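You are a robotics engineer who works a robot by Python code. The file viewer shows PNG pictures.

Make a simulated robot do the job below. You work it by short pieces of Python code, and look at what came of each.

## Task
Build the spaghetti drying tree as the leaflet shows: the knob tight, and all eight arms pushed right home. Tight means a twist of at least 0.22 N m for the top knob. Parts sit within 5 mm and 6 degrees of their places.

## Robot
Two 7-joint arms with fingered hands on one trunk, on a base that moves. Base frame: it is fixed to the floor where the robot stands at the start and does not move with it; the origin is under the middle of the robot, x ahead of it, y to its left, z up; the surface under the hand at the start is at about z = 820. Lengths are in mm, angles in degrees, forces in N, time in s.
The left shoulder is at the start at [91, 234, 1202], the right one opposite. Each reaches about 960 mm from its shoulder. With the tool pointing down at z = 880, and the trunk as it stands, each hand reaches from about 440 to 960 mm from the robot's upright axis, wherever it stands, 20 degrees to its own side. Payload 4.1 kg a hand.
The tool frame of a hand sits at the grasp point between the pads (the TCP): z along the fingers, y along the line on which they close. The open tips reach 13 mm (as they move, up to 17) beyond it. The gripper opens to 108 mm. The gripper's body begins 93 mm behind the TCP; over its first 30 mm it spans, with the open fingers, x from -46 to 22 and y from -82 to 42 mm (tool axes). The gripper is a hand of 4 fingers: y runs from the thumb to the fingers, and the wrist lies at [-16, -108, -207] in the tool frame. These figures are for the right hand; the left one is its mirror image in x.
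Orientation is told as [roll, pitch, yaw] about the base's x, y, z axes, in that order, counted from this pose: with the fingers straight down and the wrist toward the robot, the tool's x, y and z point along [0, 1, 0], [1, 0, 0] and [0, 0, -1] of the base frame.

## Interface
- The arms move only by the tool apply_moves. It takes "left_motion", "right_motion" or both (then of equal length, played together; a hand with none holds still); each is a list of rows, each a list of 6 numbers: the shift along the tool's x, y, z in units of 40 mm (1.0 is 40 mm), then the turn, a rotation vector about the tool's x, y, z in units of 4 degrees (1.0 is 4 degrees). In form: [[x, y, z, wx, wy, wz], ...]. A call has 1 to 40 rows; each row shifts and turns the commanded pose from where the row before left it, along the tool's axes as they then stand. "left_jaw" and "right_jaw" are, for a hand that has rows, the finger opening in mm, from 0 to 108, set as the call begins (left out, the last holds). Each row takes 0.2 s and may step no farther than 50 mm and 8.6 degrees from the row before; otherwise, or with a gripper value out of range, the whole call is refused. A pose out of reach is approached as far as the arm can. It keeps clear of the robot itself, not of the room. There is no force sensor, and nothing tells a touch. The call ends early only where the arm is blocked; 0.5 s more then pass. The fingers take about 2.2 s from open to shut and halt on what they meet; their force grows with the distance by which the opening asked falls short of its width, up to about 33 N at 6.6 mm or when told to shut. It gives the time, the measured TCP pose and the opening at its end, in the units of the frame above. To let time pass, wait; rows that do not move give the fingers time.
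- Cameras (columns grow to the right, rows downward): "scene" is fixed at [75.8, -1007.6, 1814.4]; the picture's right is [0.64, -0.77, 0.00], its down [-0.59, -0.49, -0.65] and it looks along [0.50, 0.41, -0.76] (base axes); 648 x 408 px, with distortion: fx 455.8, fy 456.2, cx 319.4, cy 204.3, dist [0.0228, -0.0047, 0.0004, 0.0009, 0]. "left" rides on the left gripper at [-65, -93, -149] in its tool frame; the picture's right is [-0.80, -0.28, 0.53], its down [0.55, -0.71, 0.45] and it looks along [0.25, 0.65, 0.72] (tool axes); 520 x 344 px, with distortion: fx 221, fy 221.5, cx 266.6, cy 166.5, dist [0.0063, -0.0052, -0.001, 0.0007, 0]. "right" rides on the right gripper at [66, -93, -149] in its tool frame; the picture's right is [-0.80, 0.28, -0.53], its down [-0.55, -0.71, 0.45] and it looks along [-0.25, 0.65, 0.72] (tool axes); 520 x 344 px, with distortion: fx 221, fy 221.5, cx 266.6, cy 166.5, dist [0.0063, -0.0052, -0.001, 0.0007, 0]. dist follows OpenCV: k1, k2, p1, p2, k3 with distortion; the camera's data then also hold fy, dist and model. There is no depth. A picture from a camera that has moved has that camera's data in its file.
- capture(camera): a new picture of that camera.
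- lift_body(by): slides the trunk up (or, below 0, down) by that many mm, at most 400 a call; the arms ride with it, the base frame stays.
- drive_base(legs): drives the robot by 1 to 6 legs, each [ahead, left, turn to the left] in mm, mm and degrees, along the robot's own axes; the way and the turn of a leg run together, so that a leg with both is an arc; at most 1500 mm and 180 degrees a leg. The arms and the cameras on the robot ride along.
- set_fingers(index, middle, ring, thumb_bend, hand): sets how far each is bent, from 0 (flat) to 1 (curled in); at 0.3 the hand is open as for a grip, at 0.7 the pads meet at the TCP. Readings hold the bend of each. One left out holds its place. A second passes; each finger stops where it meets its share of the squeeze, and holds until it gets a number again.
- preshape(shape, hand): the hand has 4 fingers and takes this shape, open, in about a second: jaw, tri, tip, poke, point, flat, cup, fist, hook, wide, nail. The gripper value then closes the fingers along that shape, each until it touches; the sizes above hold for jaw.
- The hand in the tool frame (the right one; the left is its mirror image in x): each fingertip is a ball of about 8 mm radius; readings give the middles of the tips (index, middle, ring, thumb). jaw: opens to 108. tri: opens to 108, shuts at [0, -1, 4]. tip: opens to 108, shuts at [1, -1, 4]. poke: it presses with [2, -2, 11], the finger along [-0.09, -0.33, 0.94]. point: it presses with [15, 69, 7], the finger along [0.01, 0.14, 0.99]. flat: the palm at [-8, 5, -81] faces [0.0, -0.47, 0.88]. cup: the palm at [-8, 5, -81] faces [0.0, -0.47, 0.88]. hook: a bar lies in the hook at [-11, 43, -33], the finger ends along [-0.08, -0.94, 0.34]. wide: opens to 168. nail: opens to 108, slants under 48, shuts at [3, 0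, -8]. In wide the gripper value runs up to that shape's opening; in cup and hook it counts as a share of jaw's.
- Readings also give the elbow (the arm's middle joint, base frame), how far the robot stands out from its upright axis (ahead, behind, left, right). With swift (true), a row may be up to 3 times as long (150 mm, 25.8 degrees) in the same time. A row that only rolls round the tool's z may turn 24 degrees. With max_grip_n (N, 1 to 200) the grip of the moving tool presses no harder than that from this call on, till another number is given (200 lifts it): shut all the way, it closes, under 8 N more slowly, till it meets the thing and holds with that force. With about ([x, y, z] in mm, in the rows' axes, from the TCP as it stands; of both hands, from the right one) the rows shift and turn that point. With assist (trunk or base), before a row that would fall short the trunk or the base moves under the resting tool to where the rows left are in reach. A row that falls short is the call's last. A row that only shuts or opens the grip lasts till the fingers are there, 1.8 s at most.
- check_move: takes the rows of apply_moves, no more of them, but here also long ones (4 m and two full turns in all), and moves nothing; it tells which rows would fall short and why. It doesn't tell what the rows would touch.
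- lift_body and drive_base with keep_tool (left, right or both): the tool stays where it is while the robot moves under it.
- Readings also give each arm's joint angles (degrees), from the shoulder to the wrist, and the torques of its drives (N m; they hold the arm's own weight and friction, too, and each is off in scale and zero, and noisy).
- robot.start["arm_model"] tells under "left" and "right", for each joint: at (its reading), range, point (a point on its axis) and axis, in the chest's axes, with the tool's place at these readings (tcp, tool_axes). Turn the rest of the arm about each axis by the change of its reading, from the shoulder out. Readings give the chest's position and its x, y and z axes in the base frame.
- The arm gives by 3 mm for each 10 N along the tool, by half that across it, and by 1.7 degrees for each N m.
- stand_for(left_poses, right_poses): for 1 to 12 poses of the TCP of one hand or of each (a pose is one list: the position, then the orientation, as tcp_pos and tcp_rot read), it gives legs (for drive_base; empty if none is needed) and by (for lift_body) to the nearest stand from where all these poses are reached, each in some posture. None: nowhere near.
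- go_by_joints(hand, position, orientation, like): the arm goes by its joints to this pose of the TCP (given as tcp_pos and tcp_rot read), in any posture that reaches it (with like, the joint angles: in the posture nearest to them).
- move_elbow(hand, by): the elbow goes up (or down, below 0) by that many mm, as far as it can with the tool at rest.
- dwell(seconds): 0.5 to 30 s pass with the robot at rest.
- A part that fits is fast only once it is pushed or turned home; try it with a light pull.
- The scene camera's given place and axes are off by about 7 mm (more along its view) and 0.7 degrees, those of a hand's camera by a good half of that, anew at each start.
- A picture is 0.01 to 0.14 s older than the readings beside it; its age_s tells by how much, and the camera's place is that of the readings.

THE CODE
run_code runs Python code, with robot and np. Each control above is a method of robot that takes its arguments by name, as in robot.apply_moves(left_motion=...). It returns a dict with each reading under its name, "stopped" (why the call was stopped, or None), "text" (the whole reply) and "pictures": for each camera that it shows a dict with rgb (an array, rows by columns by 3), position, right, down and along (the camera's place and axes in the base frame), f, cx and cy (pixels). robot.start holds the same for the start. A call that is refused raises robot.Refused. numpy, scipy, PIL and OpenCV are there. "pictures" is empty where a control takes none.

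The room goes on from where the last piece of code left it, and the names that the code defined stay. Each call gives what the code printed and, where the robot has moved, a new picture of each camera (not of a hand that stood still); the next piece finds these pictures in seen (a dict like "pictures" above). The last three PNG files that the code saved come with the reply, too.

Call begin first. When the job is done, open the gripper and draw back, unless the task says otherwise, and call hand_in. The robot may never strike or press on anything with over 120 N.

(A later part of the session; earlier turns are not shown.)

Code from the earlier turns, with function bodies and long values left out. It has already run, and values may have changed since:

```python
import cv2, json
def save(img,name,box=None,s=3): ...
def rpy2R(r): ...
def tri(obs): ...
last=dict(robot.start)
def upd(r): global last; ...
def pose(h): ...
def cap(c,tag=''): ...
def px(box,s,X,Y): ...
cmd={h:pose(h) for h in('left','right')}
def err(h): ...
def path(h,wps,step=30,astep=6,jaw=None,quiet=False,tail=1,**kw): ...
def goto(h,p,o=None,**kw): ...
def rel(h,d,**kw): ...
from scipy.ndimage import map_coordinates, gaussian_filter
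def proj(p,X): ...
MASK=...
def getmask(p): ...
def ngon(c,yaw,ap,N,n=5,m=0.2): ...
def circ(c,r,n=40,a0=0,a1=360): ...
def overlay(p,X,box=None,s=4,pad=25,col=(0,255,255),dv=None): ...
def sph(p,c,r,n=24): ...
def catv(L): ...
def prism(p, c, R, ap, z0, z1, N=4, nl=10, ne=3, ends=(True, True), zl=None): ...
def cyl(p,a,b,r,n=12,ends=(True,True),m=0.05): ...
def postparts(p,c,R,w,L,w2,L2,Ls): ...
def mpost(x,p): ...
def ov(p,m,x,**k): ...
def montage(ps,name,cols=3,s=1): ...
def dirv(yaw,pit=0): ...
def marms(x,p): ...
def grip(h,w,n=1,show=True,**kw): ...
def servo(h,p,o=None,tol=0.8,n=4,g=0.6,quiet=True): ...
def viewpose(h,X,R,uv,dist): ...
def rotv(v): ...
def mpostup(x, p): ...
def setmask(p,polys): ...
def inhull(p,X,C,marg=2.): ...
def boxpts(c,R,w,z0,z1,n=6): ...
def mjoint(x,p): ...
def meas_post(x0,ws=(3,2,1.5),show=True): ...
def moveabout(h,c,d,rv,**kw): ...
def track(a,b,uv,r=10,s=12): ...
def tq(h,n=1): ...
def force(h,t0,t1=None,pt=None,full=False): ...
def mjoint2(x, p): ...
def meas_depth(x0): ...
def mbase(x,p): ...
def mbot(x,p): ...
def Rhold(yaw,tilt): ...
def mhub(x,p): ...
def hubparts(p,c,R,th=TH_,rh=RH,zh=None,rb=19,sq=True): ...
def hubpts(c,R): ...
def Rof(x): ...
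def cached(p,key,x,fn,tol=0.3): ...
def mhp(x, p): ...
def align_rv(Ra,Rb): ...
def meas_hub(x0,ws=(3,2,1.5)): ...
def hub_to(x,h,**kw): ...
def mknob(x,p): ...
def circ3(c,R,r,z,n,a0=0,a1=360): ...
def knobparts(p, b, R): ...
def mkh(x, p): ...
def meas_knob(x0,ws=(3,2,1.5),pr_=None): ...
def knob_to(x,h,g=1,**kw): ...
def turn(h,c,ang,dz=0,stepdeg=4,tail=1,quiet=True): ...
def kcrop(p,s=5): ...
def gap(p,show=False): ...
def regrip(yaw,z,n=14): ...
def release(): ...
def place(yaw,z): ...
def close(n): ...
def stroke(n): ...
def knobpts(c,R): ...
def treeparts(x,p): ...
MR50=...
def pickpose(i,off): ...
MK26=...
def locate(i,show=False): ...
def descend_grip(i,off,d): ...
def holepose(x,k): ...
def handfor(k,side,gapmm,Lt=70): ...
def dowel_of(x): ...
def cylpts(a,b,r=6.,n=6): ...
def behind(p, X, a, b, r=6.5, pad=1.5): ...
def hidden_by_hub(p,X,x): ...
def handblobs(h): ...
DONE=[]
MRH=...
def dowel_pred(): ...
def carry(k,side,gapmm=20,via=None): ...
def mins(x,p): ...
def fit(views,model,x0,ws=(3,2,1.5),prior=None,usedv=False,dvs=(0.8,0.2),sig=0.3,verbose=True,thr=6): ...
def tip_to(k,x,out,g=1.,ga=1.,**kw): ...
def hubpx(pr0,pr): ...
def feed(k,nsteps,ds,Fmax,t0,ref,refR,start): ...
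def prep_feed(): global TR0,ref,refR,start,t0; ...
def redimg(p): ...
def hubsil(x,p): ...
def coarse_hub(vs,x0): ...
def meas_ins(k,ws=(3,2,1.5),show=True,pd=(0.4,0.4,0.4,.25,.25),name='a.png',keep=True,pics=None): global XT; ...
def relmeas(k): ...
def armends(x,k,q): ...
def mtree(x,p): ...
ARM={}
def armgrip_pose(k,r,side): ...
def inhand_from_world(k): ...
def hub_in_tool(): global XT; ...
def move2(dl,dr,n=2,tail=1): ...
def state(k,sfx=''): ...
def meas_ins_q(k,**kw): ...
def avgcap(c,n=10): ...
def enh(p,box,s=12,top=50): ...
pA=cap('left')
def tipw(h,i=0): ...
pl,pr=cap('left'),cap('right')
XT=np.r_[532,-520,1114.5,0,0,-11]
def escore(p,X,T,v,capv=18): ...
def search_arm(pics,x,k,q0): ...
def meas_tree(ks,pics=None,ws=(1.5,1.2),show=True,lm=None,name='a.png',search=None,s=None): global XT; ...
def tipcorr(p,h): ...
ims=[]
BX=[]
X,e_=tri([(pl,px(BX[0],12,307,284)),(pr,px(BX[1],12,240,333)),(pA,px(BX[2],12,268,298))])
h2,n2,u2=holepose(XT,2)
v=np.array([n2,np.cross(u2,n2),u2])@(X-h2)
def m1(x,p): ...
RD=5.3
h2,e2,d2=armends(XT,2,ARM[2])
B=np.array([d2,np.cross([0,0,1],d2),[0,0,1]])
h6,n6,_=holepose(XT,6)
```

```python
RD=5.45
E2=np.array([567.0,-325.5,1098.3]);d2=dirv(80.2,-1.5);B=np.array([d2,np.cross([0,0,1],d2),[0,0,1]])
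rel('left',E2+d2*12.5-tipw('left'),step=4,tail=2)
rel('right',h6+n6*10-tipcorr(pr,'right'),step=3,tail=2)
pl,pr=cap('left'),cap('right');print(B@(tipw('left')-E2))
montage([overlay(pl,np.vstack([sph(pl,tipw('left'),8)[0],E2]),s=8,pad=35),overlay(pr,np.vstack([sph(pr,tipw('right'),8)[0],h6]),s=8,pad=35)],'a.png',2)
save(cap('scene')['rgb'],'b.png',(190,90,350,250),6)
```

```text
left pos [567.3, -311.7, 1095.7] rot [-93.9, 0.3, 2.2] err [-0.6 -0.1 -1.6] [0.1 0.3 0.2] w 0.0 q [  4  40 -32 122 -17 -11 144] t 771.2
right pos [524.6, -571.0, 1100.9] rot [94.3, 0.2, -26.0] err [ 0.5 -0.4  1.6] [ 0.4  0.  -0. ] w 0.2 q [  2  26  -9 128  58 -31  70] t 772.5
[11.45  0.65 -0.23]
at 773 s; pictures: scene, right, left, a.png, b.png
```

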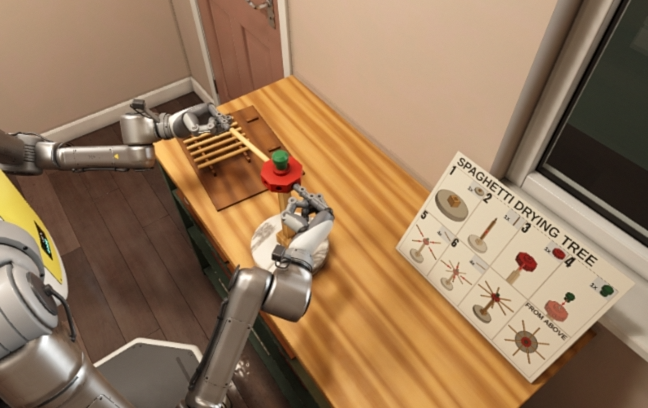

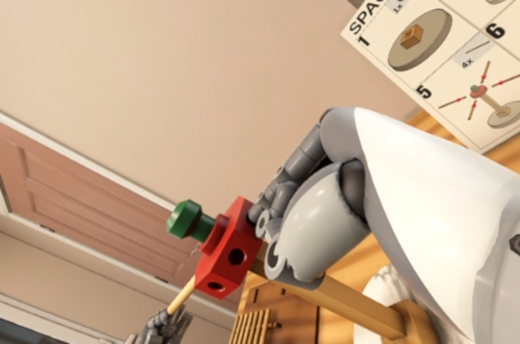

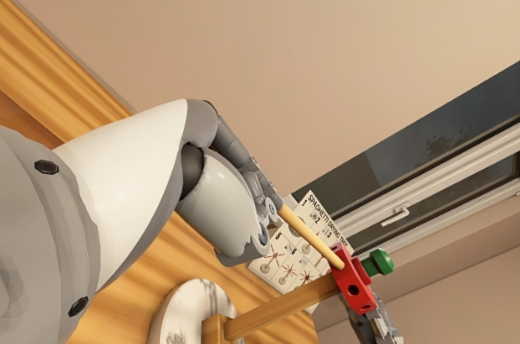

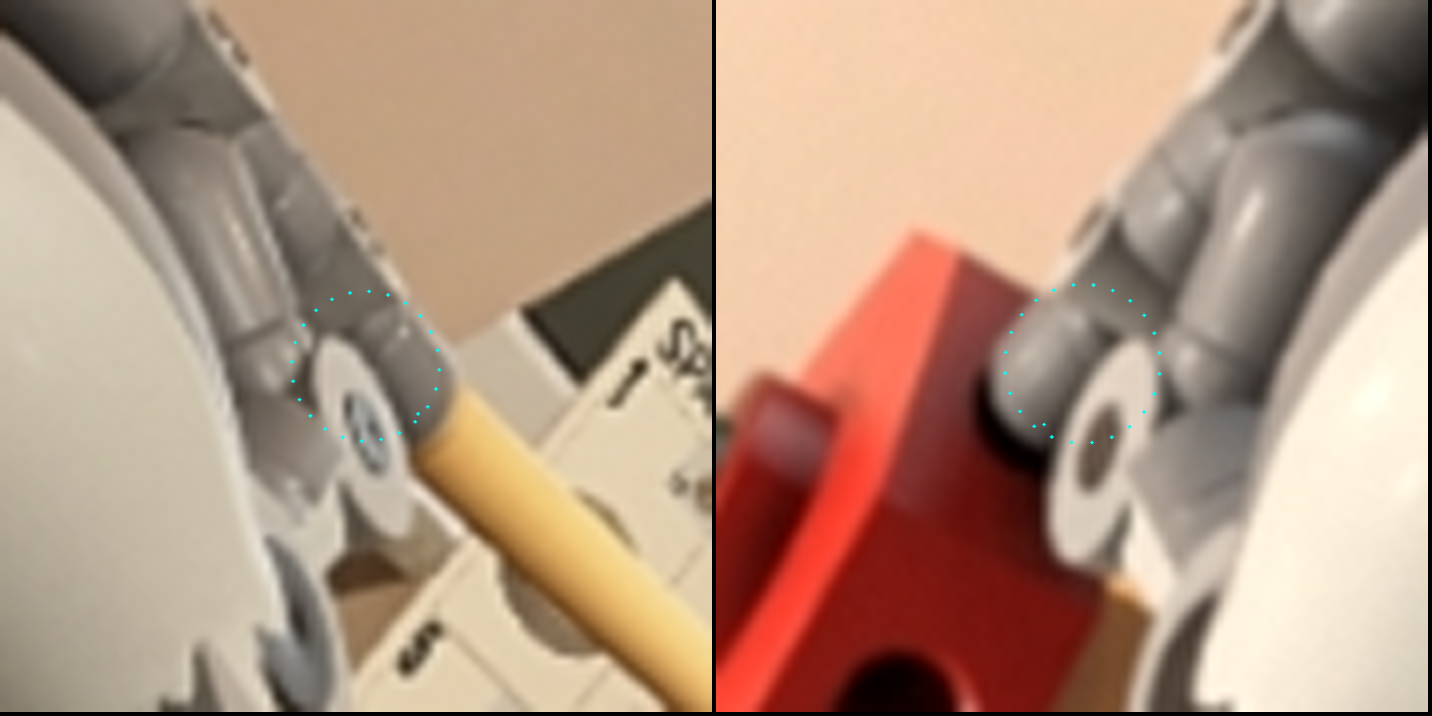

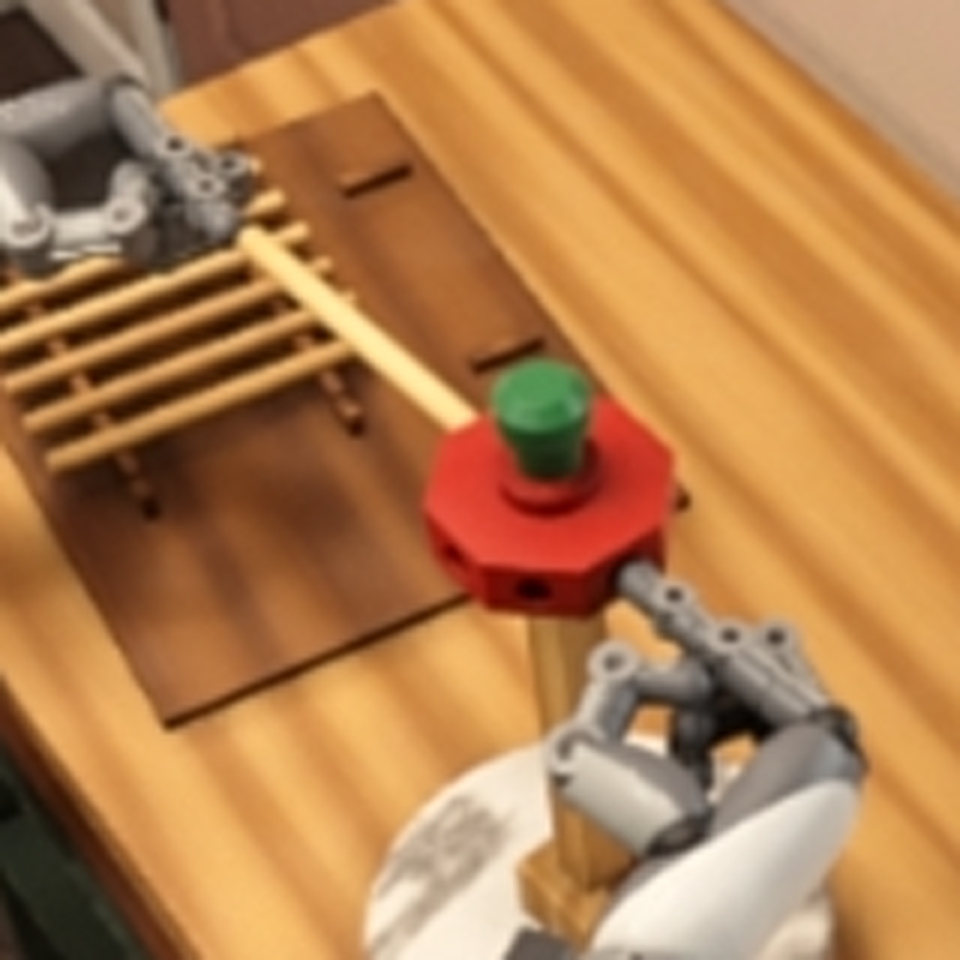

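```python
t0=tq('left',4);TR0=tq('right',4);ref=None;log=[]
for i in range(22):
    FL=B@force('left',t0);FR=B@force('right',TR0);bal=np.clip((-FL[0]-FR[0])*0.08,-0.6,0.6)
    move2(-d2*(1.1-bal),d2*(1.1+bal),n=2);p=cap('left');FL=B@force('left',t0,tq('left',2));FR=B@force('right',TR0)
    if ref is None and FL[0]<-2: ref=p
    s=track(ref,p,(357,291),9,10) if ref is not None else np.zeros(3)
    print(i,'FL',FL.round(1),'FR',FR.round(1),'span %.1f'%((tipw('left')-tipw('right'))@d2),'hub px',s.round(2),last['left_fingertips'][0],last['right_fingertips'][0]);log.append(p)
    if FL[0]<-34 or np.abs(FL[1:]).max()>11 or abs(FL[0]+FR[0])>11: break
montage([log[-1],cap('right')],'a.png',2,1.5)
```

```text
0 FL [1.6 1.  0.3] FR [-0.5  1.  -0. ] span 256.3 hub px [0. 0. 0.] [-2.1, 1.0, 2.6] [2.2, 0.6, 3.4]
1 FL [-1.7 -1.9  0.6] FR [ 1.1 -2.8 -0.2] span 253.0 hub px [0. 0. 0.] [-2.1, 1.0, 2.6] [2.2, 0.6, 3.4]
2 FL [-0.6  0.   0.4] FR [ 1.2 -1.6  0.1] span 249.6 hub px [0. 0. 0.] [-2.1, 1.0, 2.6] [2.2, 0.6, 3.4]
3 FL [-3.5 -2.4  0.3] FR [ 1.4 -1.7  0. ] span 247.8 hub px [0.04 0.   1.  ] [-2.3, -1.1, 3.6] [2.2, 0.6, 3.4]
4 FL [-3.9 -0.9 -0.1] FR [ 3.6 -2.  -0.6] span 249.8 hub px [-0.91 -2.33  0.98] [-2.6, 4.1, 4.0] [2.0, 2.8, 3.7]
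5 FL [-6.1 -1.   0.3] FR [ 4.4 -1.3  0.5] span 246.6 hub px [0.07 1.23 0.99] [-1.7, 0.6, 4.4] [3.1, -0.7, 2.6]
6 FL [-6.2 -0.8  0.7] FR [ 6.5 -0.9  2.5] span 247.7 hub px [1.4  4.82 0.98] [-2.0, 3.1, 3.7] [4.0, -6.8, -0.2]
7 FL [-9.2 -1.5 -0. ] FR [ 8.2 -0.7  1.4] span 247.3 hub px [1.79 6.25 0.98] [-2.3, 3.6, 3.8] [4.0, -6.8, -0.2]
8 FL [-12.6  -0.4  -0.2] FR [11.  -0.1  0.2] span 245.1 hub px [2.12 5.67 0.98] [-2.3, 3.6, 3.8] [4.1, -6.5, 0.2]
9 FL [-13.5   0.1  -0.4] FR [12.8 -0.1  0.2] span 244.5 hub px [2.02 6.09 0.99] [-1.9, 1.8, 3.9] [5.0, -6.2, 0.2]
10 FL [-17.8  -1.1  -0.5] FR [15.3  0.5 -0.4] span 244.9 hub px [2.44 6.72 0.97] [-1.8, 2.9, 3.8] [3.8, -7.6, 1.4]
11 FL [-19.7  -1.4  -0.1] FR [15.7 -2.5 -0.2] span 242.3 hub px [1.84 4.75 0.98] [-1.8, 3.9, 3.6] [3.4, -4.8, 2.7]
12 FL [-20.2  -1.9   0.2] FR [18.4 -4.6 -2.4] span 243.7 hub px [-0.25  0.29  0.99] [-1.8, 3.9, 3.6] [2.3, 3.1, 3.7]
13 FL [-19.    0.   -1.6] FR [17.  -3.6 -1.2] span 238.0 hub px [0.03 2.32 0.98] [-1.8, 3.9, 3.6] [3.1, -0.9, 3.3]
14 FL [-19.    0.8  -1.9] FR [16.4 -3.8 -2.6] span 236.6 hub px [-0.64 -0.42  0.98] [-1.8, 3.9, 3.6] [2.3, 3.7, 4.2]
15 FL [-21.1  -1.   -1.8] FR [19.1 -3.2 -3.4] span 235.5 hub px [-0.73  0.74  0.99] [-2.5, 3.1, 4.2] [1.5, 2.0, 3.1]
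16 FL [-25.5  -2.7  -2.6] FR [20.7 -1.4 -0.9] span 235.0 hub px [1.03 5.57 0.97] [-2.5, 3.1, 4.2] [3.3, -3.2, 2.2]
17 FL [-23.5  -0.3  -3.1] FR [22.5 -0.9 -2. ] span 236.1 hub px [0.65 4.97 0.98] [-1.6, 3.7, 3.1] [3.3, -3.2, 2.2]
18 FL [-27.2  -0.1  -3.8] FR [25.1 -1.  -1.8] span 236.3 hub px [0.72 4.9  0.98] [-1.6, 3.7, 3.1] [3.3, -3.2, 2.2]
19 FL [-31.2  -0.7  -3.2] FR [28.4 -5.1 -1.1] span 235.0 hub px [1.17 5.83 0.99] [-2.2, 2.7, 3.5] [3.3, -3.2, 2.2]
20 FL [-29.1   1.5  -5.6] FR [23.6 -1.9  1. ] span 230.0 hub px [0.87 7.35 0.98] [-2.2, 4.0, 4.2] [3.0, -4.1, 2.0]
21 FL [-29.8   1.   -4.9] FR [25.8 -4.9 -0.6] span 229.0 hub px [0.29 4.83 0.99] [-1.6, 4.8, 4.5] [2.8, -0.6, 2.9]
at 796 s; pictures: scene, right, left, a.png
```

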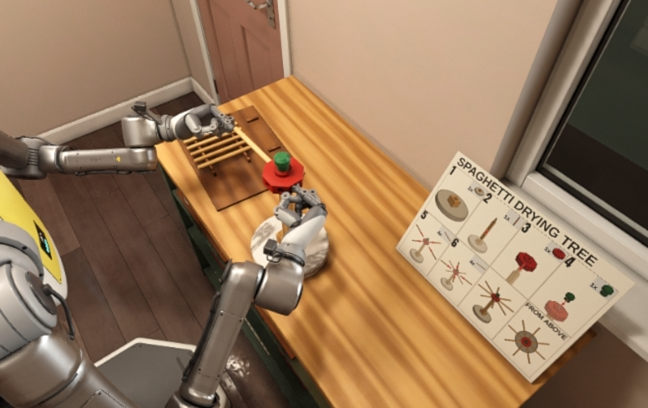

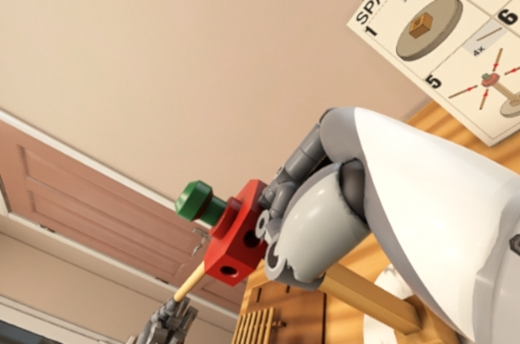

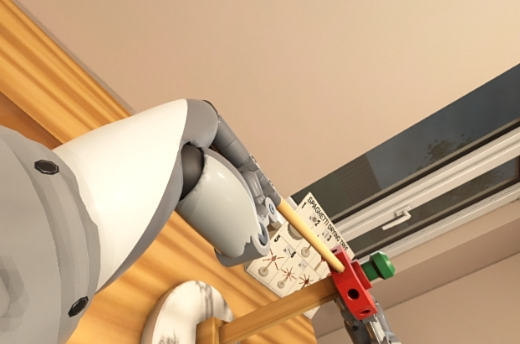

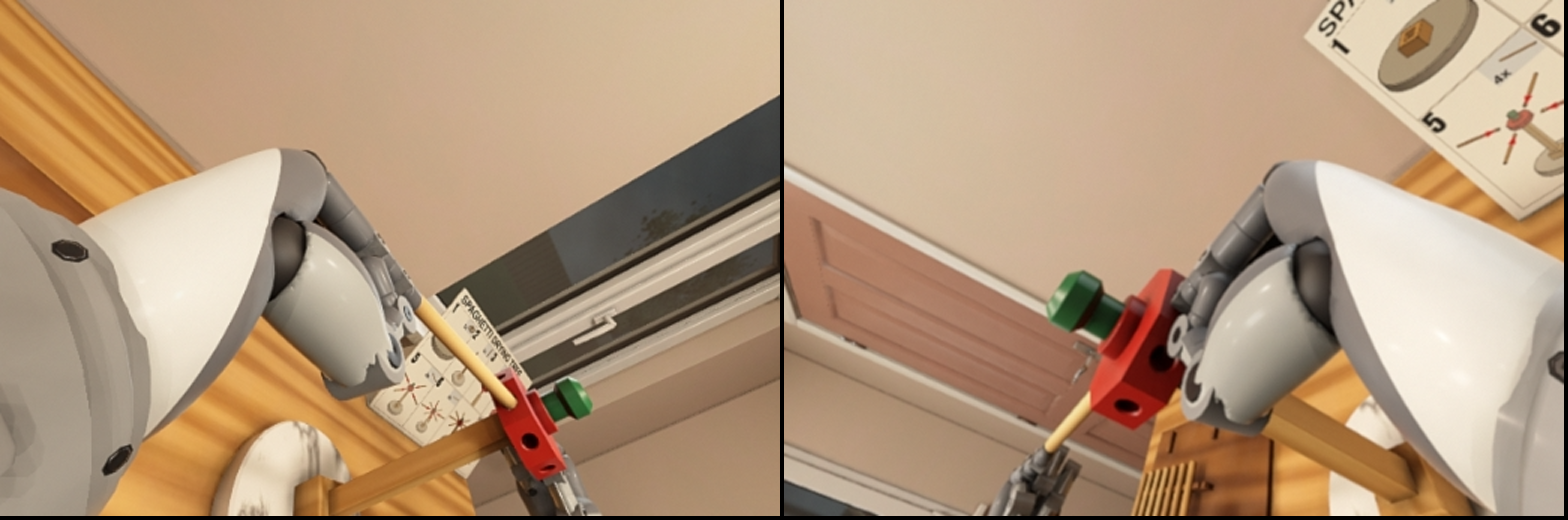

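```python
for i in range(12):
    FL=B@force('left',t0);FR=B@force('right',TR0)
    if FL[0]>-2.5: break
    bal=np.clip((-FL[0]-FR[0])*0.08,-0.6,0.6);s_=1.5 if FL[0]<-8 else 0.8
    move2(d2*(s_+bal),-d2*(s_-bal),n=2);FL=B@force('left',t0,tq('left',2));FR=B@force('right',TR0)
    print(i,'FL',FL.round(1),'FR',FR.round(1),'span %.1f'%((tipw('left')-tipw('right'))@d2),last['right_fingertips'][0])
pa=cap('right');pb=cap('left')
for i in range(6):
    rel('right',-d2*1.5,step=.75,tail=1,quiet=True);FR=B@force('right',TR0,tq('right',2));p=cap('left')
    print(i,'FR',FR.round(1),'hub px in left',track(pb,p,(353,293),9,12).round(1),last['right_fingertips'][0])
    if FR[0]<-4: break
montage([pa,cap('right')],'a.png',2,1.5);save(cap('scene')['rgb'],'b.png',(190,110,350,290),5)
```

```text
0 FL [-24.3   3.1  -4.1] FR [22.5 -6.  -2.7] span 227.9 [1.4, 3.0, 2.9]
1 FL [-21.7   1.2  -3.6] FR [16.4 -3.7 -1.7] span 231.2 [1.8, 1.6, 3.6]
2 FL [-17.1  -0.2  -4.2] FR [14.  -2.9  0.2] span 229.8 [3.2, -2.1, 2.6]
3 FL [-15.1  -1.3  -3.3] FR [10.9 -3.7 -1.6] span 226.9 [2.5, 1.5, 4.0]
4 FL [-10.5  -1.1  -2.4] FR [ 6.9 -2.9 -1.1] span 228.9 [2.0, 2.2, 2.4]
5 FL [-5.4 -1.5 -0.1] FR [ 4.2 -2.4 -2.3] span 228.6 [2.0, 2.2, 2.4]
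6 FL [-4.  -1.5  0.2] FR [ 2.5 -2.9 -2.8] span 229.8 [2.0, 2.2, 2.4]
7 FL [0.1 0.3 0.5] FR [-1.1 -0.4  0.1] span 229.6 [3.0, -2.0, 2.4]
0 FR [-2.7 -3.3 -1.9] hub px in left [-1.  -3.1  1. ] [2.7, 2.0, 4.2]
1 FR [-4.1 -2.3 -2.3] hub px in left [-1.3 -4.1  1. ] [2.7, 2.0, 4.2]
at 807 s; pictures: scene, a.png, b.png
```

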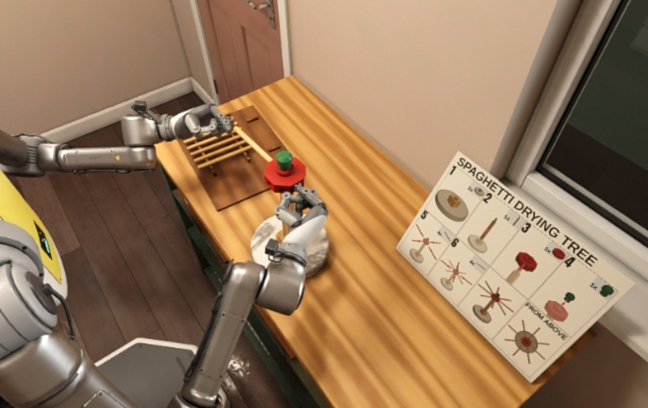

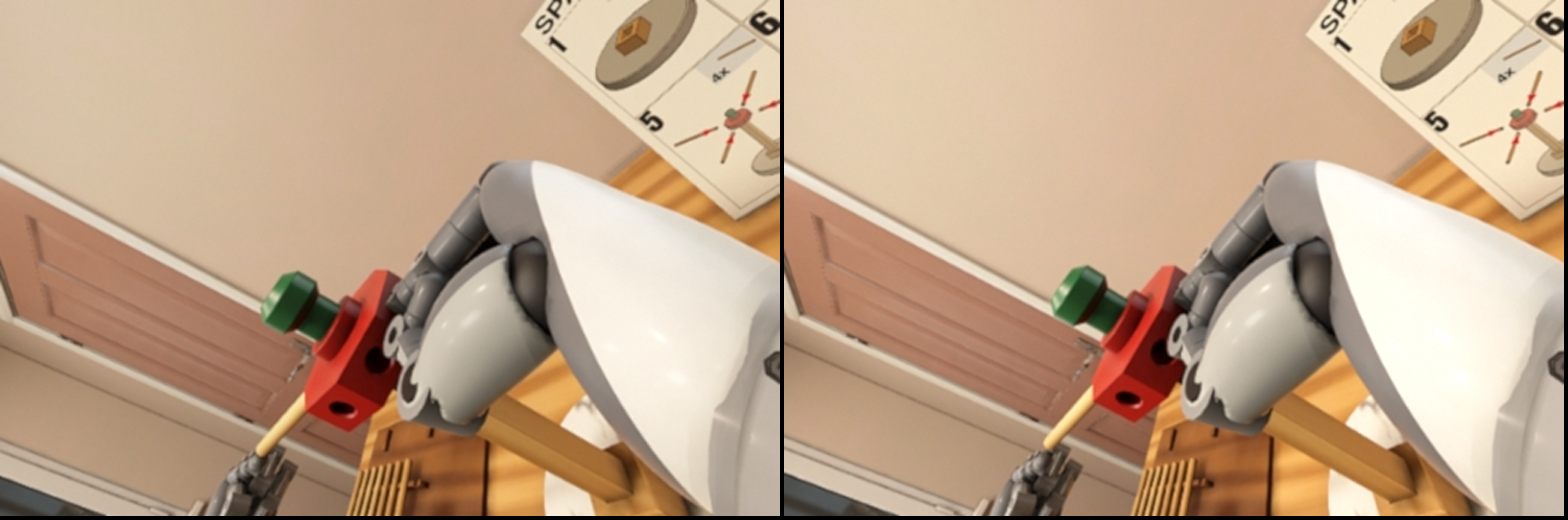

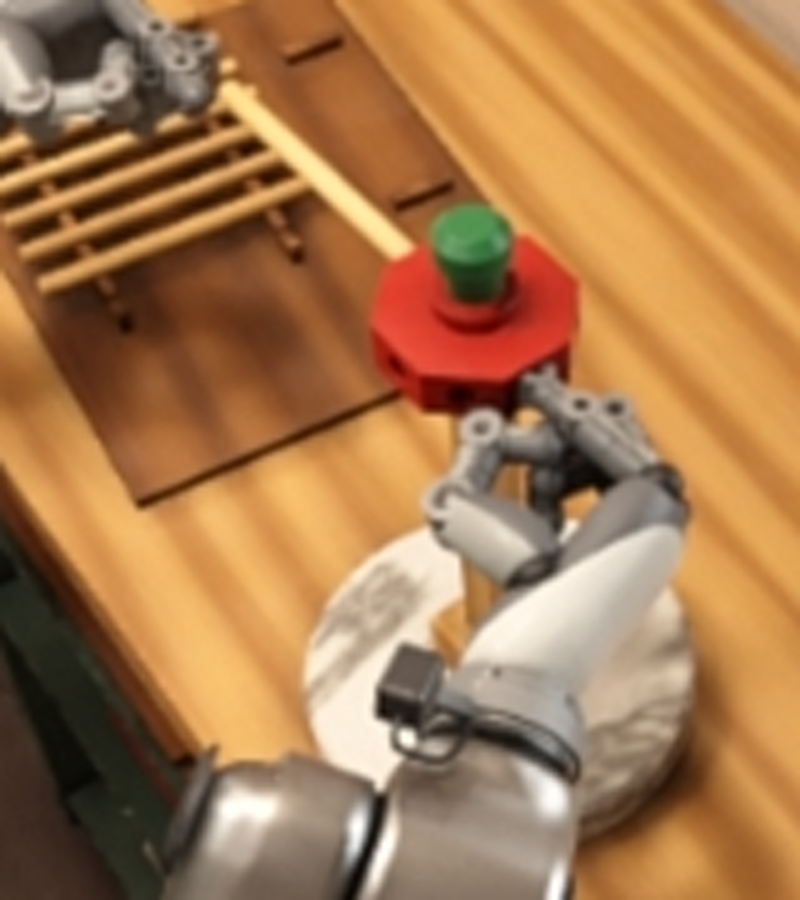

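```python
rel('right',d2*3.5,step=1,tail=1);print(B@force('right',TR0,tq('right',2)))
rel('left',d2*35,step=8,quiet=True)
path('left',[(cmd['left'][0]+[5,10,90],None),([590,-350,1215],[0,0,-11])],step=20,astep=4)
upd(robot.preshape(shape='tri',hand='left'));grip('left',106,2)
goto('left',[548,-465,1200],[0,0,-11],step=20,tail=2)
pl=cap('left');setmask(pl,[MASK['left']]);X0=coarse_hub([pl],np.r_[532,-524,1114.5,0,0,-11]);x,sd=fit([pl],treeparts,X0,prior=[3,3,1,1,1,2]);XT=x[:6]
montage([ov(pl,treeparts,XT,s=3,box=(200,60,520,344))],'a.png',1);print(tipw('right'),holepose(XT,6)[0])
```

```text
right pos [526.5, -551.8, 1099.3] rot [94.3, 0.0, -26.0] err [-0.9  0.1  0.5] [ 0.3 -0.1  0. ] w 0.2 q [  2  23 -11 128  54 -32  71] t 808.1
[-0.27 -0.86 -2.57]
left pos [589.6, -348.3, 1214.3] rot [0.1, 0.0, -10.6] err [-0.4  1.7 -0.7] [ 0.1 -0.   0.4] w 0.0 q [ 98  57 -78 130  68 -86  99] t 815.8
left w 105.7 tips [[-10.4, 60.0, 4.2], [8.4, 61.2, 3.8], [26.7, -8.4, -59.5], [7.1, -60.0, 1.6]] bend [0.31, 0.3, 0.95, 0.3]
left pos [548.4, -465.8, 1199.0] rot [0.1, 0.0, -10.6] err [ 0.4 -0.8 -1. ] [ 0.1 -0.   0.4] w 105.7 q [102  39 -80 122  68 -90 109] t 819.3
x [ 537.62 -525.52 1113.14    1.1    -0.27  -11.58] 
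sd [0.11 0.1  0.3  0.39 0.33 0.42] [(54, 0.14)]
[ 531.07 -549.54 1101.62] [ 529.21 -566.62 1100.11]
at 819 s; pictures: scene, left, a.png
```

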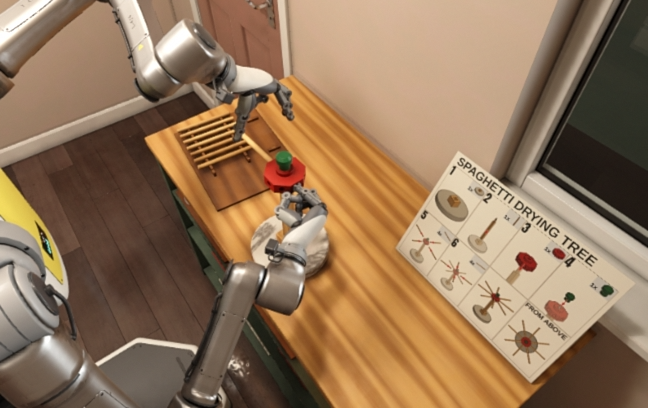

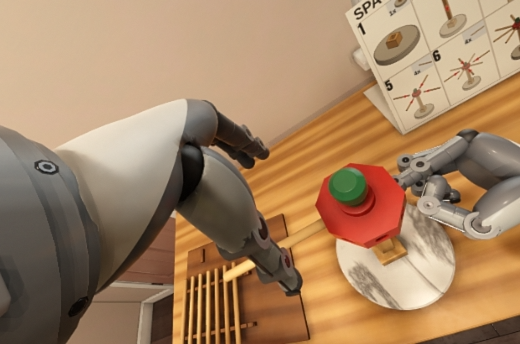

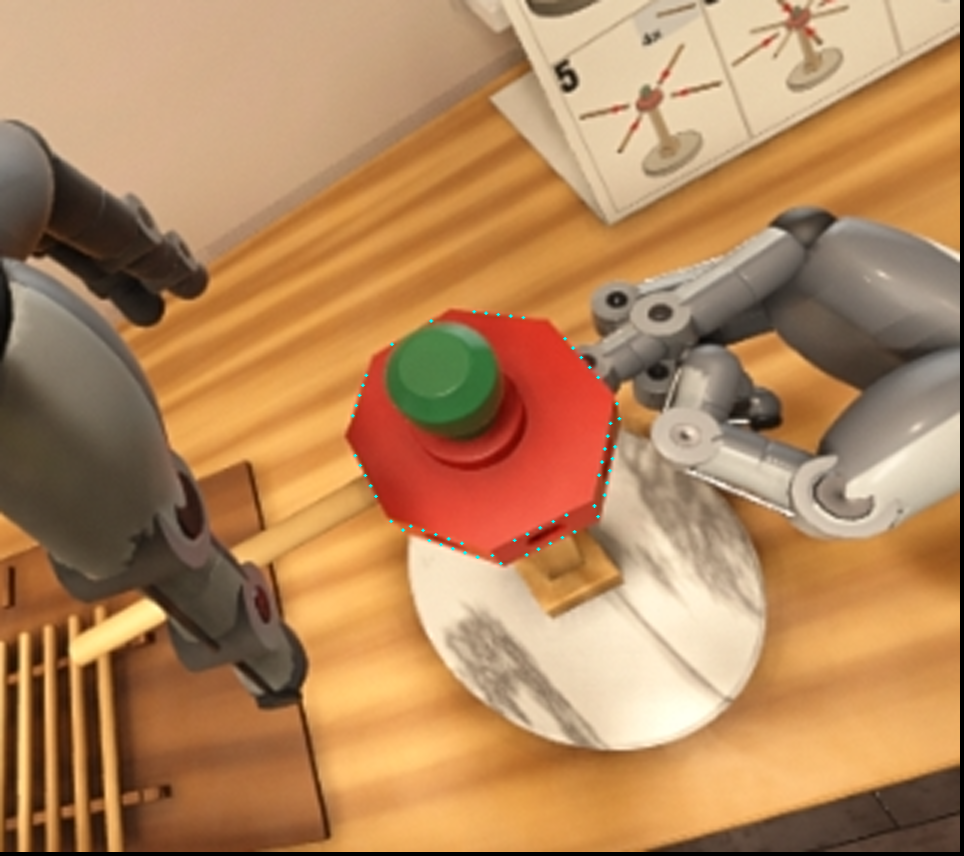

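```python
Rg=rpy2R([0,0,XT[5]]);G=XT[:3]+[0,0,-7]-2.0*Rg[:,0]
path('left',[(G+[0,0,75],Rg),(G+[0,0,25],None)],step=12,tail=1);e=err('left')[0]
goto('left',G-0.6*e,step=5,tail=2);t0=tq('left',4)
grip('left',88,1,max_grip_n=10);grip('left',0,2,max_grip_n=10);grip('left',0,3,max_grip_n=30);print(B@force('left',t0,tq('left',2)),B@force('right',TR0))
for i in range(30):
    FL=B@force('left',t0);FR=B@force('right',TR0)
    lat=-0.12*(FR[1]*B[1]+FR[2]*B[2])
    move2(d2*(0.5 if (FR[0]<-3 and i<8) else 0),-d2*1.5+lat,n=2);FL=B@force('left',t0,tq('left',2));FR=B@force('right',TR0)
    out=(XT[:3]-tipw('right'))@d2;print(i,'FL',FL.round(1),'FR',FR.round(1),'tip r %.1f'%out,'L',(B@(pose('left')[0]-G)).round(1),last['right_fingertips'][0])
    if FR[0]<-27 or out>58: break
```

```text
left pos [536.6, -528.3, 1131.8] rot [-0.1, 0.0, -11.2] err [-0.6 -0.8  0.7] [-0.1  0.   0.4] w 105.7 q [ 99  28 -85 114  61 -89 113] t 821.9
left pos [536.1, -529.3, 1104.5] rot [-0.1, 0.0, -11.1] err [-1.5 -2.3 -1.3] [-0.1  0.   0.5] w 105.7 q [ 97  27 -88 114  58 -88 114] t 823.6
left w 87.9 tips [[-8.5, 51.2, 5.0], [9.3, 51.3, 4.6], [27.0, -7.7, -59.1], [6.0, -51.0, 2.0]] bend [0.38, 0.37, 0.95, 0.38]
left w 79.1 tips [[-9.8, 46.9, 4.2], [9.0, 46.7, 3.8], [27.1, -5.4, -71.6], [5.8, -46.8, 2.6]] bend [0.41, 0.41, 1.0, 0.4]
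left w 74.3 tips [[-9.8, 46.9, 4.2], [9.0, 46.7, 3.8], [27.1, -5.4, -71.6], [4.8, -44.4, 3.5]] bend [0.41, 0.41, 1.0, 0.45]
[ 0.23 -0.61  0.18] [-1.25 -1.16 -3.97]
0 FL [ 1.2 -0.6  0.1] FR [-3.5 -1.3 -1.7] tip r 25.0 L [-1.5  0.2  0.6] [1.8, 3.4, 4.2]
1 FL [ 4.2 -1.6  0.5] FR [-5.7  0.  -1.7] tip r 25.0 L [-1.3  0.   0.6] [1.8, 3.4, 4.2]
2 FL [ 5.1 -1.3  1. ] FR [-8.7  2.4 -1.4] tip r 25.5 L [-1.3  0.2  0.6] [1.8, 3.4, 4.2]
3 FL [ 6.8 -1.5  0.6] FR [-9.8  1.5 -1.5] tip r 27.0 L [-1.1  0.   0.6] [1.8, 3.4, 4.2]
4 FL [ 7.9 -1.1  1.2] FR [-11.2   3.1  -1.5] tip r 27.9 L [-0.2 -0.3 -0.6] [1.8, 3.4, 4.2]
5 FL [ 9.9 -0.9  1. ] FR [-11.1   2.3   0.3] tip r 29.3 L [ 0.1 -0.4 -0.6] [1.8, 3.4, 4.2]
6 FL [ 9.6 -0.8  0.4] FR [-10.6   1.5  -1.6] tip r 31.8 L [ 0.2 -0.4 -0.6] [1.6, 1.9, 3.4]
7 FL [ 9.7 -0.3  2.2] FR [-11.4   0.5  -0.3] tip r 35.0 L [ 0.8 -1.4 -0.9] [1.9, 2.6, 3.5]
8 FL [10.5  1.9  3.6] FR [-11.3   1.5   0. ] tip r 34.1 L [ 0.9 -1.3 -0.8] [1.8, 1.5, 3.8]
9 FL [10.1 -0.1  3.5] FR [-9.7 -0.1 -1.5] tip r 38.0 L [ 0.9 -1.2 -1. ] [1.6, 2.7, 3.5]
10 FL [-0.5  0.5  2.9] FR [ 1.2  1.9 -0.1] tip r 42.4 L [ 4.5 -0.5  0.1] [2.2, 0.7, 3.6]
11 FL [-0.9 -0.3  2.2] FR [0.2 2.  0.1] tip r 42.8 L [ 4.2 -0.6  0.1] [1.7, -0.6, 3.7]
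12 FL [0.4 2.2 3.8] FR [0.5 0.3 0.2] tip r 42.7 L [ 4.1 -0.6  0.1] [2.6, -0.9, 3.4]
13 FL [0.3 1.1 3.3] FR [ 0.  -0.6  0.1] tip r 46.3 L [ 4.  -0.6  0.1] [3.2, -0.6, 2.2]
14 FL [-0.2  0.5  2.6] FR [ 0.5 -1.1  0.2] tip r 47.7 L [ 4.1 -0.6  0.1] [3.2, -0.6, 2.2]
15 FL [0.1 0.5 2.4] FR [-0.8  1.1 -0. ] tip r 49.5 L [ 4.1 -0.5  0.2] [3.2, -0.6, 2.2]
16 FL [0.3 0.1 2.2] FR [ 0.3 -0.4  0.2] tip r 52.0 L [ 4.1 -0.6  0.1] [3.2, -0.6, 2.2]
17 FL [0.4 0.1 2. ] FR [-0.1 -0.6  0.1] tip r 53.1 L [ 4.1 -0.6  0.1] [3.2, -0.6, 2.2]
18 FL [-0.  -0.   2.4] FR [-1.4  1.7 -0. ] tip r 52.8 L [ 4.1 -0.6  0.2] [3.2, -0.6, 2.2]
19 FL [0.8 1.3 2.9] FR [-0.3 -0.2 -0.1] tip r 54.5 L [ 4.1 -0.6  0.2] [3.2, -0.6, 2.2]
20 FL [-0.1 -0.1  2.2] FR [-0.5  0.3  0.1] tip r 57.3 L [ 4.1 -0.6  0.2] [3.2, -0.6, 2.2]
21 FL [0.4 0.9 2.7] FR [-0.5 -0.2 -0.1] tip r 58.7 L [ 4.1 -0.6  0.2] [3.2, -0.6, 2.2]
at 853 s; pictures: scene, right, left
```

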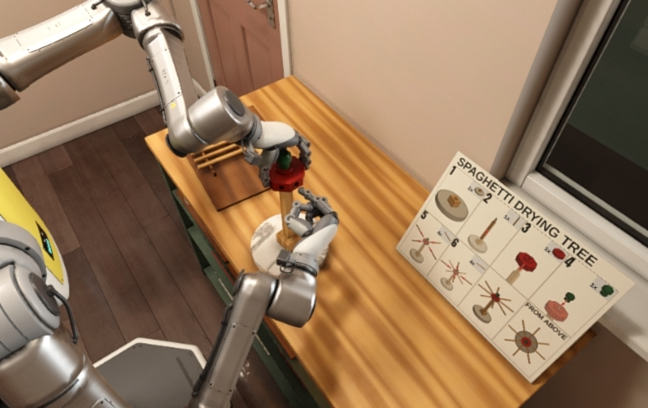

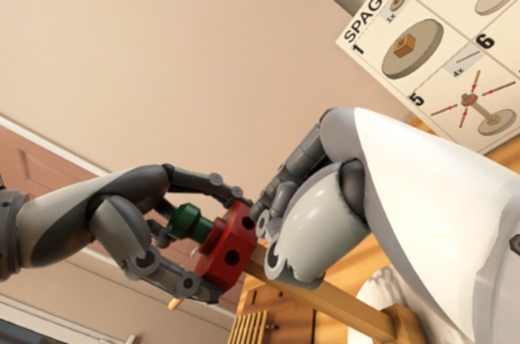

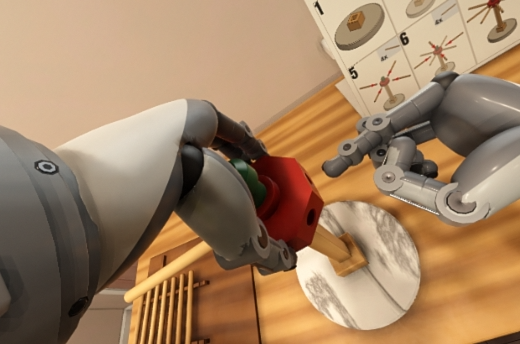

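```python
grip('left',106,2);rel('left',[0,0,80],step=12,quiet=True)
rel('right',-d2*45,step=10,quiet=True)
upd(robot.preshape(shape='tri',hand='right'));grip('right',60,1,show=False)
Rh=Rhold(-11,12);PH=np.r_[XT[:2],1025]
path('right',[(PH-Rh[:,2]*95,Rh),(PH-Rh[:,2]*32,None)],step=12,astep=3,tail=2)
grip('left',26,1,show=False);h,n,up=holepose(XT,2)
goto('left',viewpose('left',h+n*50,[0,0,-11],(400,200),260)[0],[0,0,-11],step=15,tail=2);pA=cap('left')
goto('left',viewpose('left',h+n*50,[0,0,-75],(400,150),250)[0],[0,0,-75],step=20,tail=2);pB=cap('left');pR=cap('right');setmask(pR,[MR50])
x=meas_tree([2],pics=[pA,pB,pR])
def mmarble(x,p):
    X,T,v=catv([circ([x[0],x[1],x[2]],99.8,60)]+ngon([x[0],x[1],x[2]+38.3],x[3],23.8,4,5))
    return X,T,v&cached(p,'_omb',x,lambda:~hidden_by_hub(p,X,XT))
xm,_=fit([pA,pB],mmarble,[XT[0],XT[1],846.2,-9],ws=(4,3,2,1.5),prior=[5,5,1,3])
```

```text
left w 104.3 tips [[-8.4, 59.6, 4.1], [9.8, 60.8, 4.4], [27.2, -8.9, -60.0], [7.6, -61.0, 1.9]] bend [0.31, 0.31, 0.95, 0.3]
right pos [531.0, -555.8, 1017.1] rot [102.1, -0.1, -11.0] err [-0.6  0.4 -1.2] [ 0.1 -0.1  0. ] w 59.2 q [  6  26  -7 107 112 -40  23] t 864.8
left pos [594.4, -346.0, 1197.5] rot [0.0, 0.1, -11.0] err [0.  0.  1.8] [ 0.   0.1 -0. ] w 24.8 q [ 96  58 -80 130  65 -85 100] t 870.4
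left pos [669.9, -394.0, 1167.4] rot [-0.2, 0.0, -74.9] err [ 0.5 -0.8  0.8] [-0.1  0.2  0.1] w 24.8 q [ 90  55 -76 104  95 -51   8] t 873.1
hub [ 533.6 -519.  1113.2   -0.2    0.1  -11.1] [(81, 0.22), (106, 0.18), (108, 0.12)]
  arm 2 depth, side deg, up deg [24.7 -0.2 -1.5] sd [0.1 0.1 0.1]
x [ 532.87 -518.24  845.26   -9.53] 
sd [0.08 0.11 0.3  0.62] [(40, 0.13), (62, 0.21)]
at 873 s; pictures: scene, right, left, a.png
```

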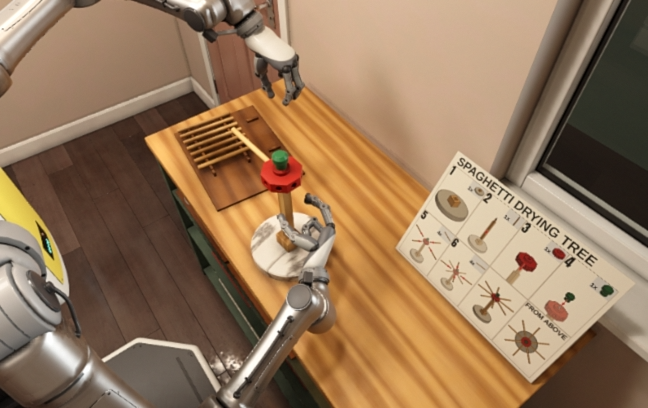

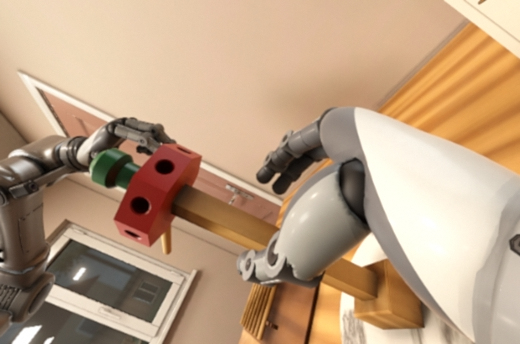

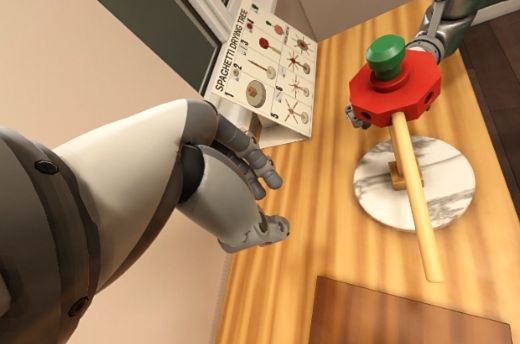

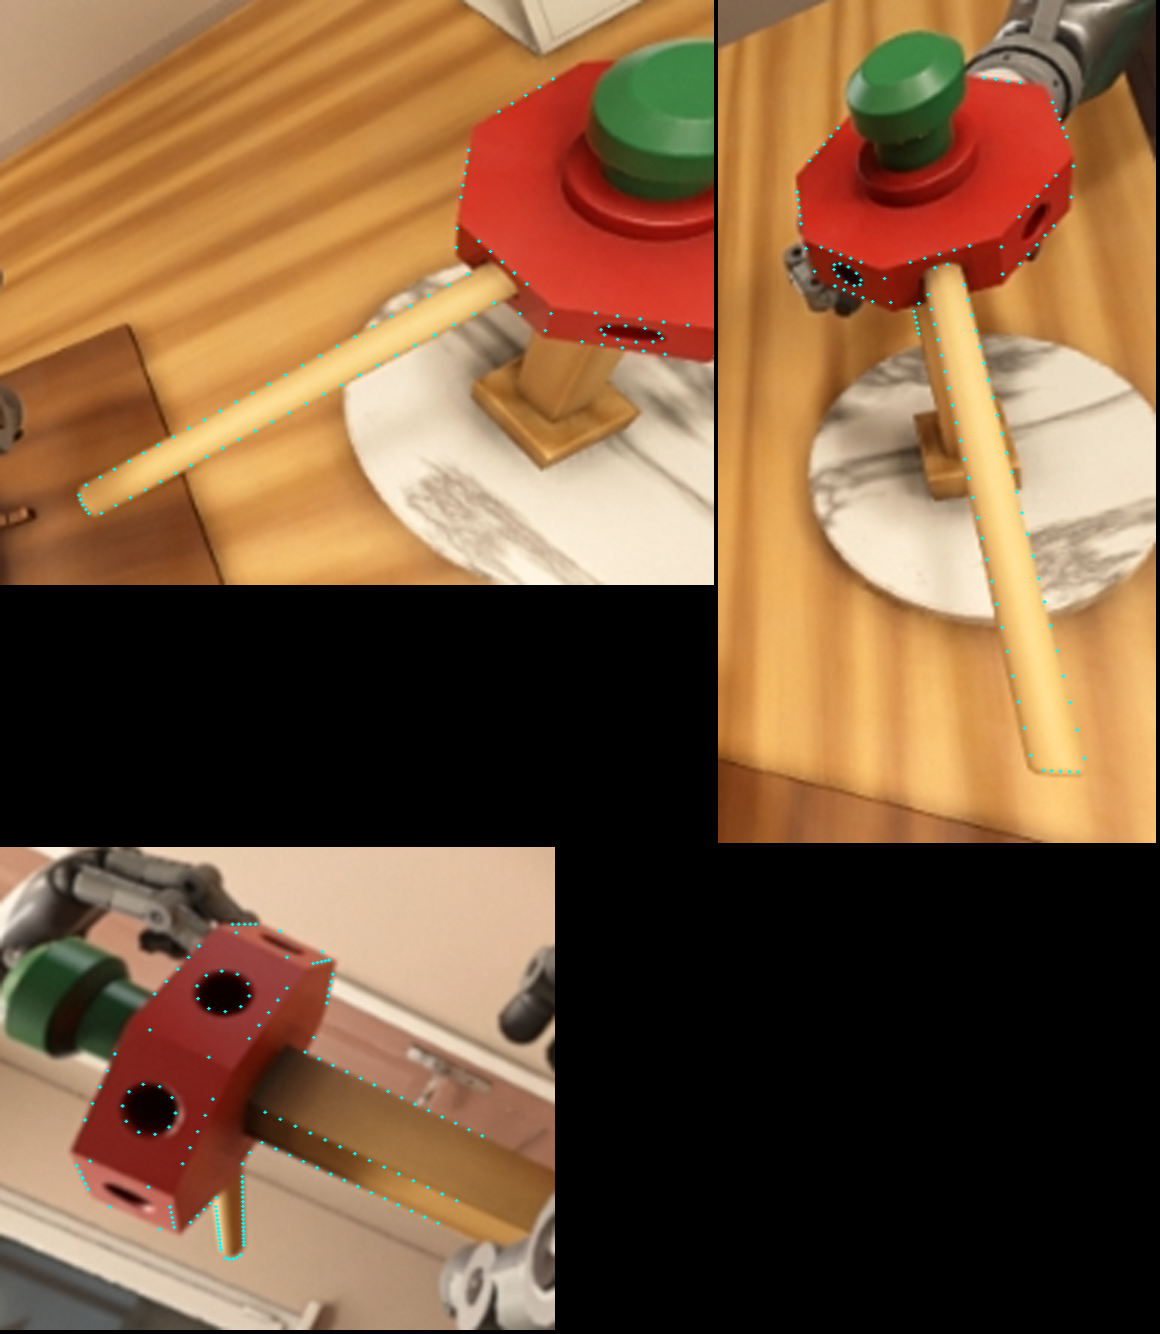

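```python
def hold_post(force_n=24):
    global TR0,PH,Rh
    pr=cap('right');setmask(pr,[MR50]);X0=coarse_hub([pr],XT)
    def mh(x,p):
        X,T,v=treeparts(x,p)
        def occ():
            vh=np.ones(len(X),bool)
            for k in DONE: h,e,d=armends(x,k,[25,0,-1.3]);vh&=~behind(p,X,h,e,pad=2.5)
            return vh
        return X,T,v&cached(p,'_omh',x,occ)
    x,sd=fit([pr],mh,X0,prior=[2,2,2,.5,.5,1],verbose=False);print(x[:6])
    Rh=Rhold(x[5]+0.7,12);PH=x[:3]+np.array([0,0,-89.5])-Rh[:,2]*2.5
    goto('right',PH,Rh,step=6,astep=2,tail=2);TR0=tq('right',4)
    grip('right',26,1,show=False,max_grip_n=8);grip('right',0,1,show=False,max_grip_n=8);grip('right',0,3,max_grip_n=force_n);print('hold force',force('right',TR0,tq('right',3)))
DONE=[2];hold_post();DONE=[]
P,R=armgrip_pose(2,50,1);P[2]+=1
path('left',[(P+[0,0,60],R),(P+[0,0,15],R)],step=15,astep=5,tail=1,quiet=True);e=err('left')[0]
goto('left',P-0.7*e,step=4,tail=2)
h,n,up=holepose(XT,2);B=np.array([n,np.cross(up,n),up])
for i in range(3):
    inhand_from_world(2);x,e,ang=meas_ins_q(2);t,R=pose('left');v=R.T@(holepose(x,2)[0]-t);print(v)
    if abs(v[2]-2.8)<1 and abs(v[1])<1.2: break
    rel('left',0.8*(R[:,2]*(v[2]-2.8)+R[:,1]*v[1]),step=2,tail=2,quiet=True)
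t0=tq('left',4);grip('left',13,1,show=False,max_grip_n=6);grip('left',0,3,max_grip_n=8);state(2)
for i in range(4):
    rel('left',n*1.3,step=.7,tail=1,quiet=True);F,v,tp=state(2)
    if F[0]>4: break
```

```text
[ 535.89 -516.52 1115.26   -0.96    0.49  -10.93]
right pos [534.4, -520.6, 1026.3] rot [102.2, 0.0, -10.5] err [-1.1 -1.7  1.1] [ 0.2 -0.  -0.3] w 59.2 q [  7  26 -11 110 107 -35  27] t 875.6
right w 15.8 tips [[9.6, 15.9, 4.2], [-9.6, 16.5, 4.0], [-27.7, -4.0, -71.2], [-0.1, -14.6, 2.4]] bend [0.63, 0.64, 1.0, 0.64]
hold force [1.2  0.03 0.37]
left pos [551.2, -429.0, 1101.5] rot [0.0, -0.2, -11.1] err [-0.4 -1.3 -0. ] [-0.  -0.2  0.1] w 24.8 q [ 92  41 -88 128  53 -88 113] t 885.1
[-49.03   1.92  -1.32]
[-49.88  -0.04   4.01]
[-48.84  -0.21   2.61]
left w 9.6 tips [[-10.6, 11.0, 5.0], [9.9, 11.8, 3.3], [26.6, -4.9, -69.2], [-0.5, -11.7, 3.2]] bend [0.67, 0.67, 1.0, 0.66]
F [-0.5  0.8 -0.8] FR [ 0.6 -1.6  0.4] hole in tool [-49.2  -0.6   3.5] tip [-76.6  -1.1   3.8] depth 27.4 hub [ 535.3 -518.  1113.9    0.2    0.5] w 9.6 
F [ 0.4 -0.  -2.4] FR [-0.5 -1.6  0.8] hole in tool [-50.8  -1.9   4.3] tip [-77.4  -2.9   4.8] depth 26.6 hub [ 535.  -518.9 1114.1    0.5    0.4] w 9.6 
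F [-0.3 -0.1 -1.8] FR [-0.  -2.   0.8] hole in tool [-51.1  -1.    4.6] tip [-77.1  -2.3   4.4] depth 25.9 hub [ 536.2 -518.9 1112.8    0.6    0.2] w 9.7 
F [ 1.7  1.2 -0.2] FR [-2.5 -1.   0.9] hole in tool [-53.1  -2.7   2.2] tip [-77.2  -3.3   3.1] depth 24.2 hub [ 534.6 -518.8 1114.6    0.2    0.1] w 9.7 
F [ 1.8  0.3 -0.6] FR [-2.3 -0.9  0.9] hole in tool [-53.6  -2.1   2.8] tip [-77.8  -3.2   2.5] depth 24.2 hub [ 535.4 -518.3 1113.9   -0.1    0.4] w 10.3
at 894 s; pictures: scene, right, left
```

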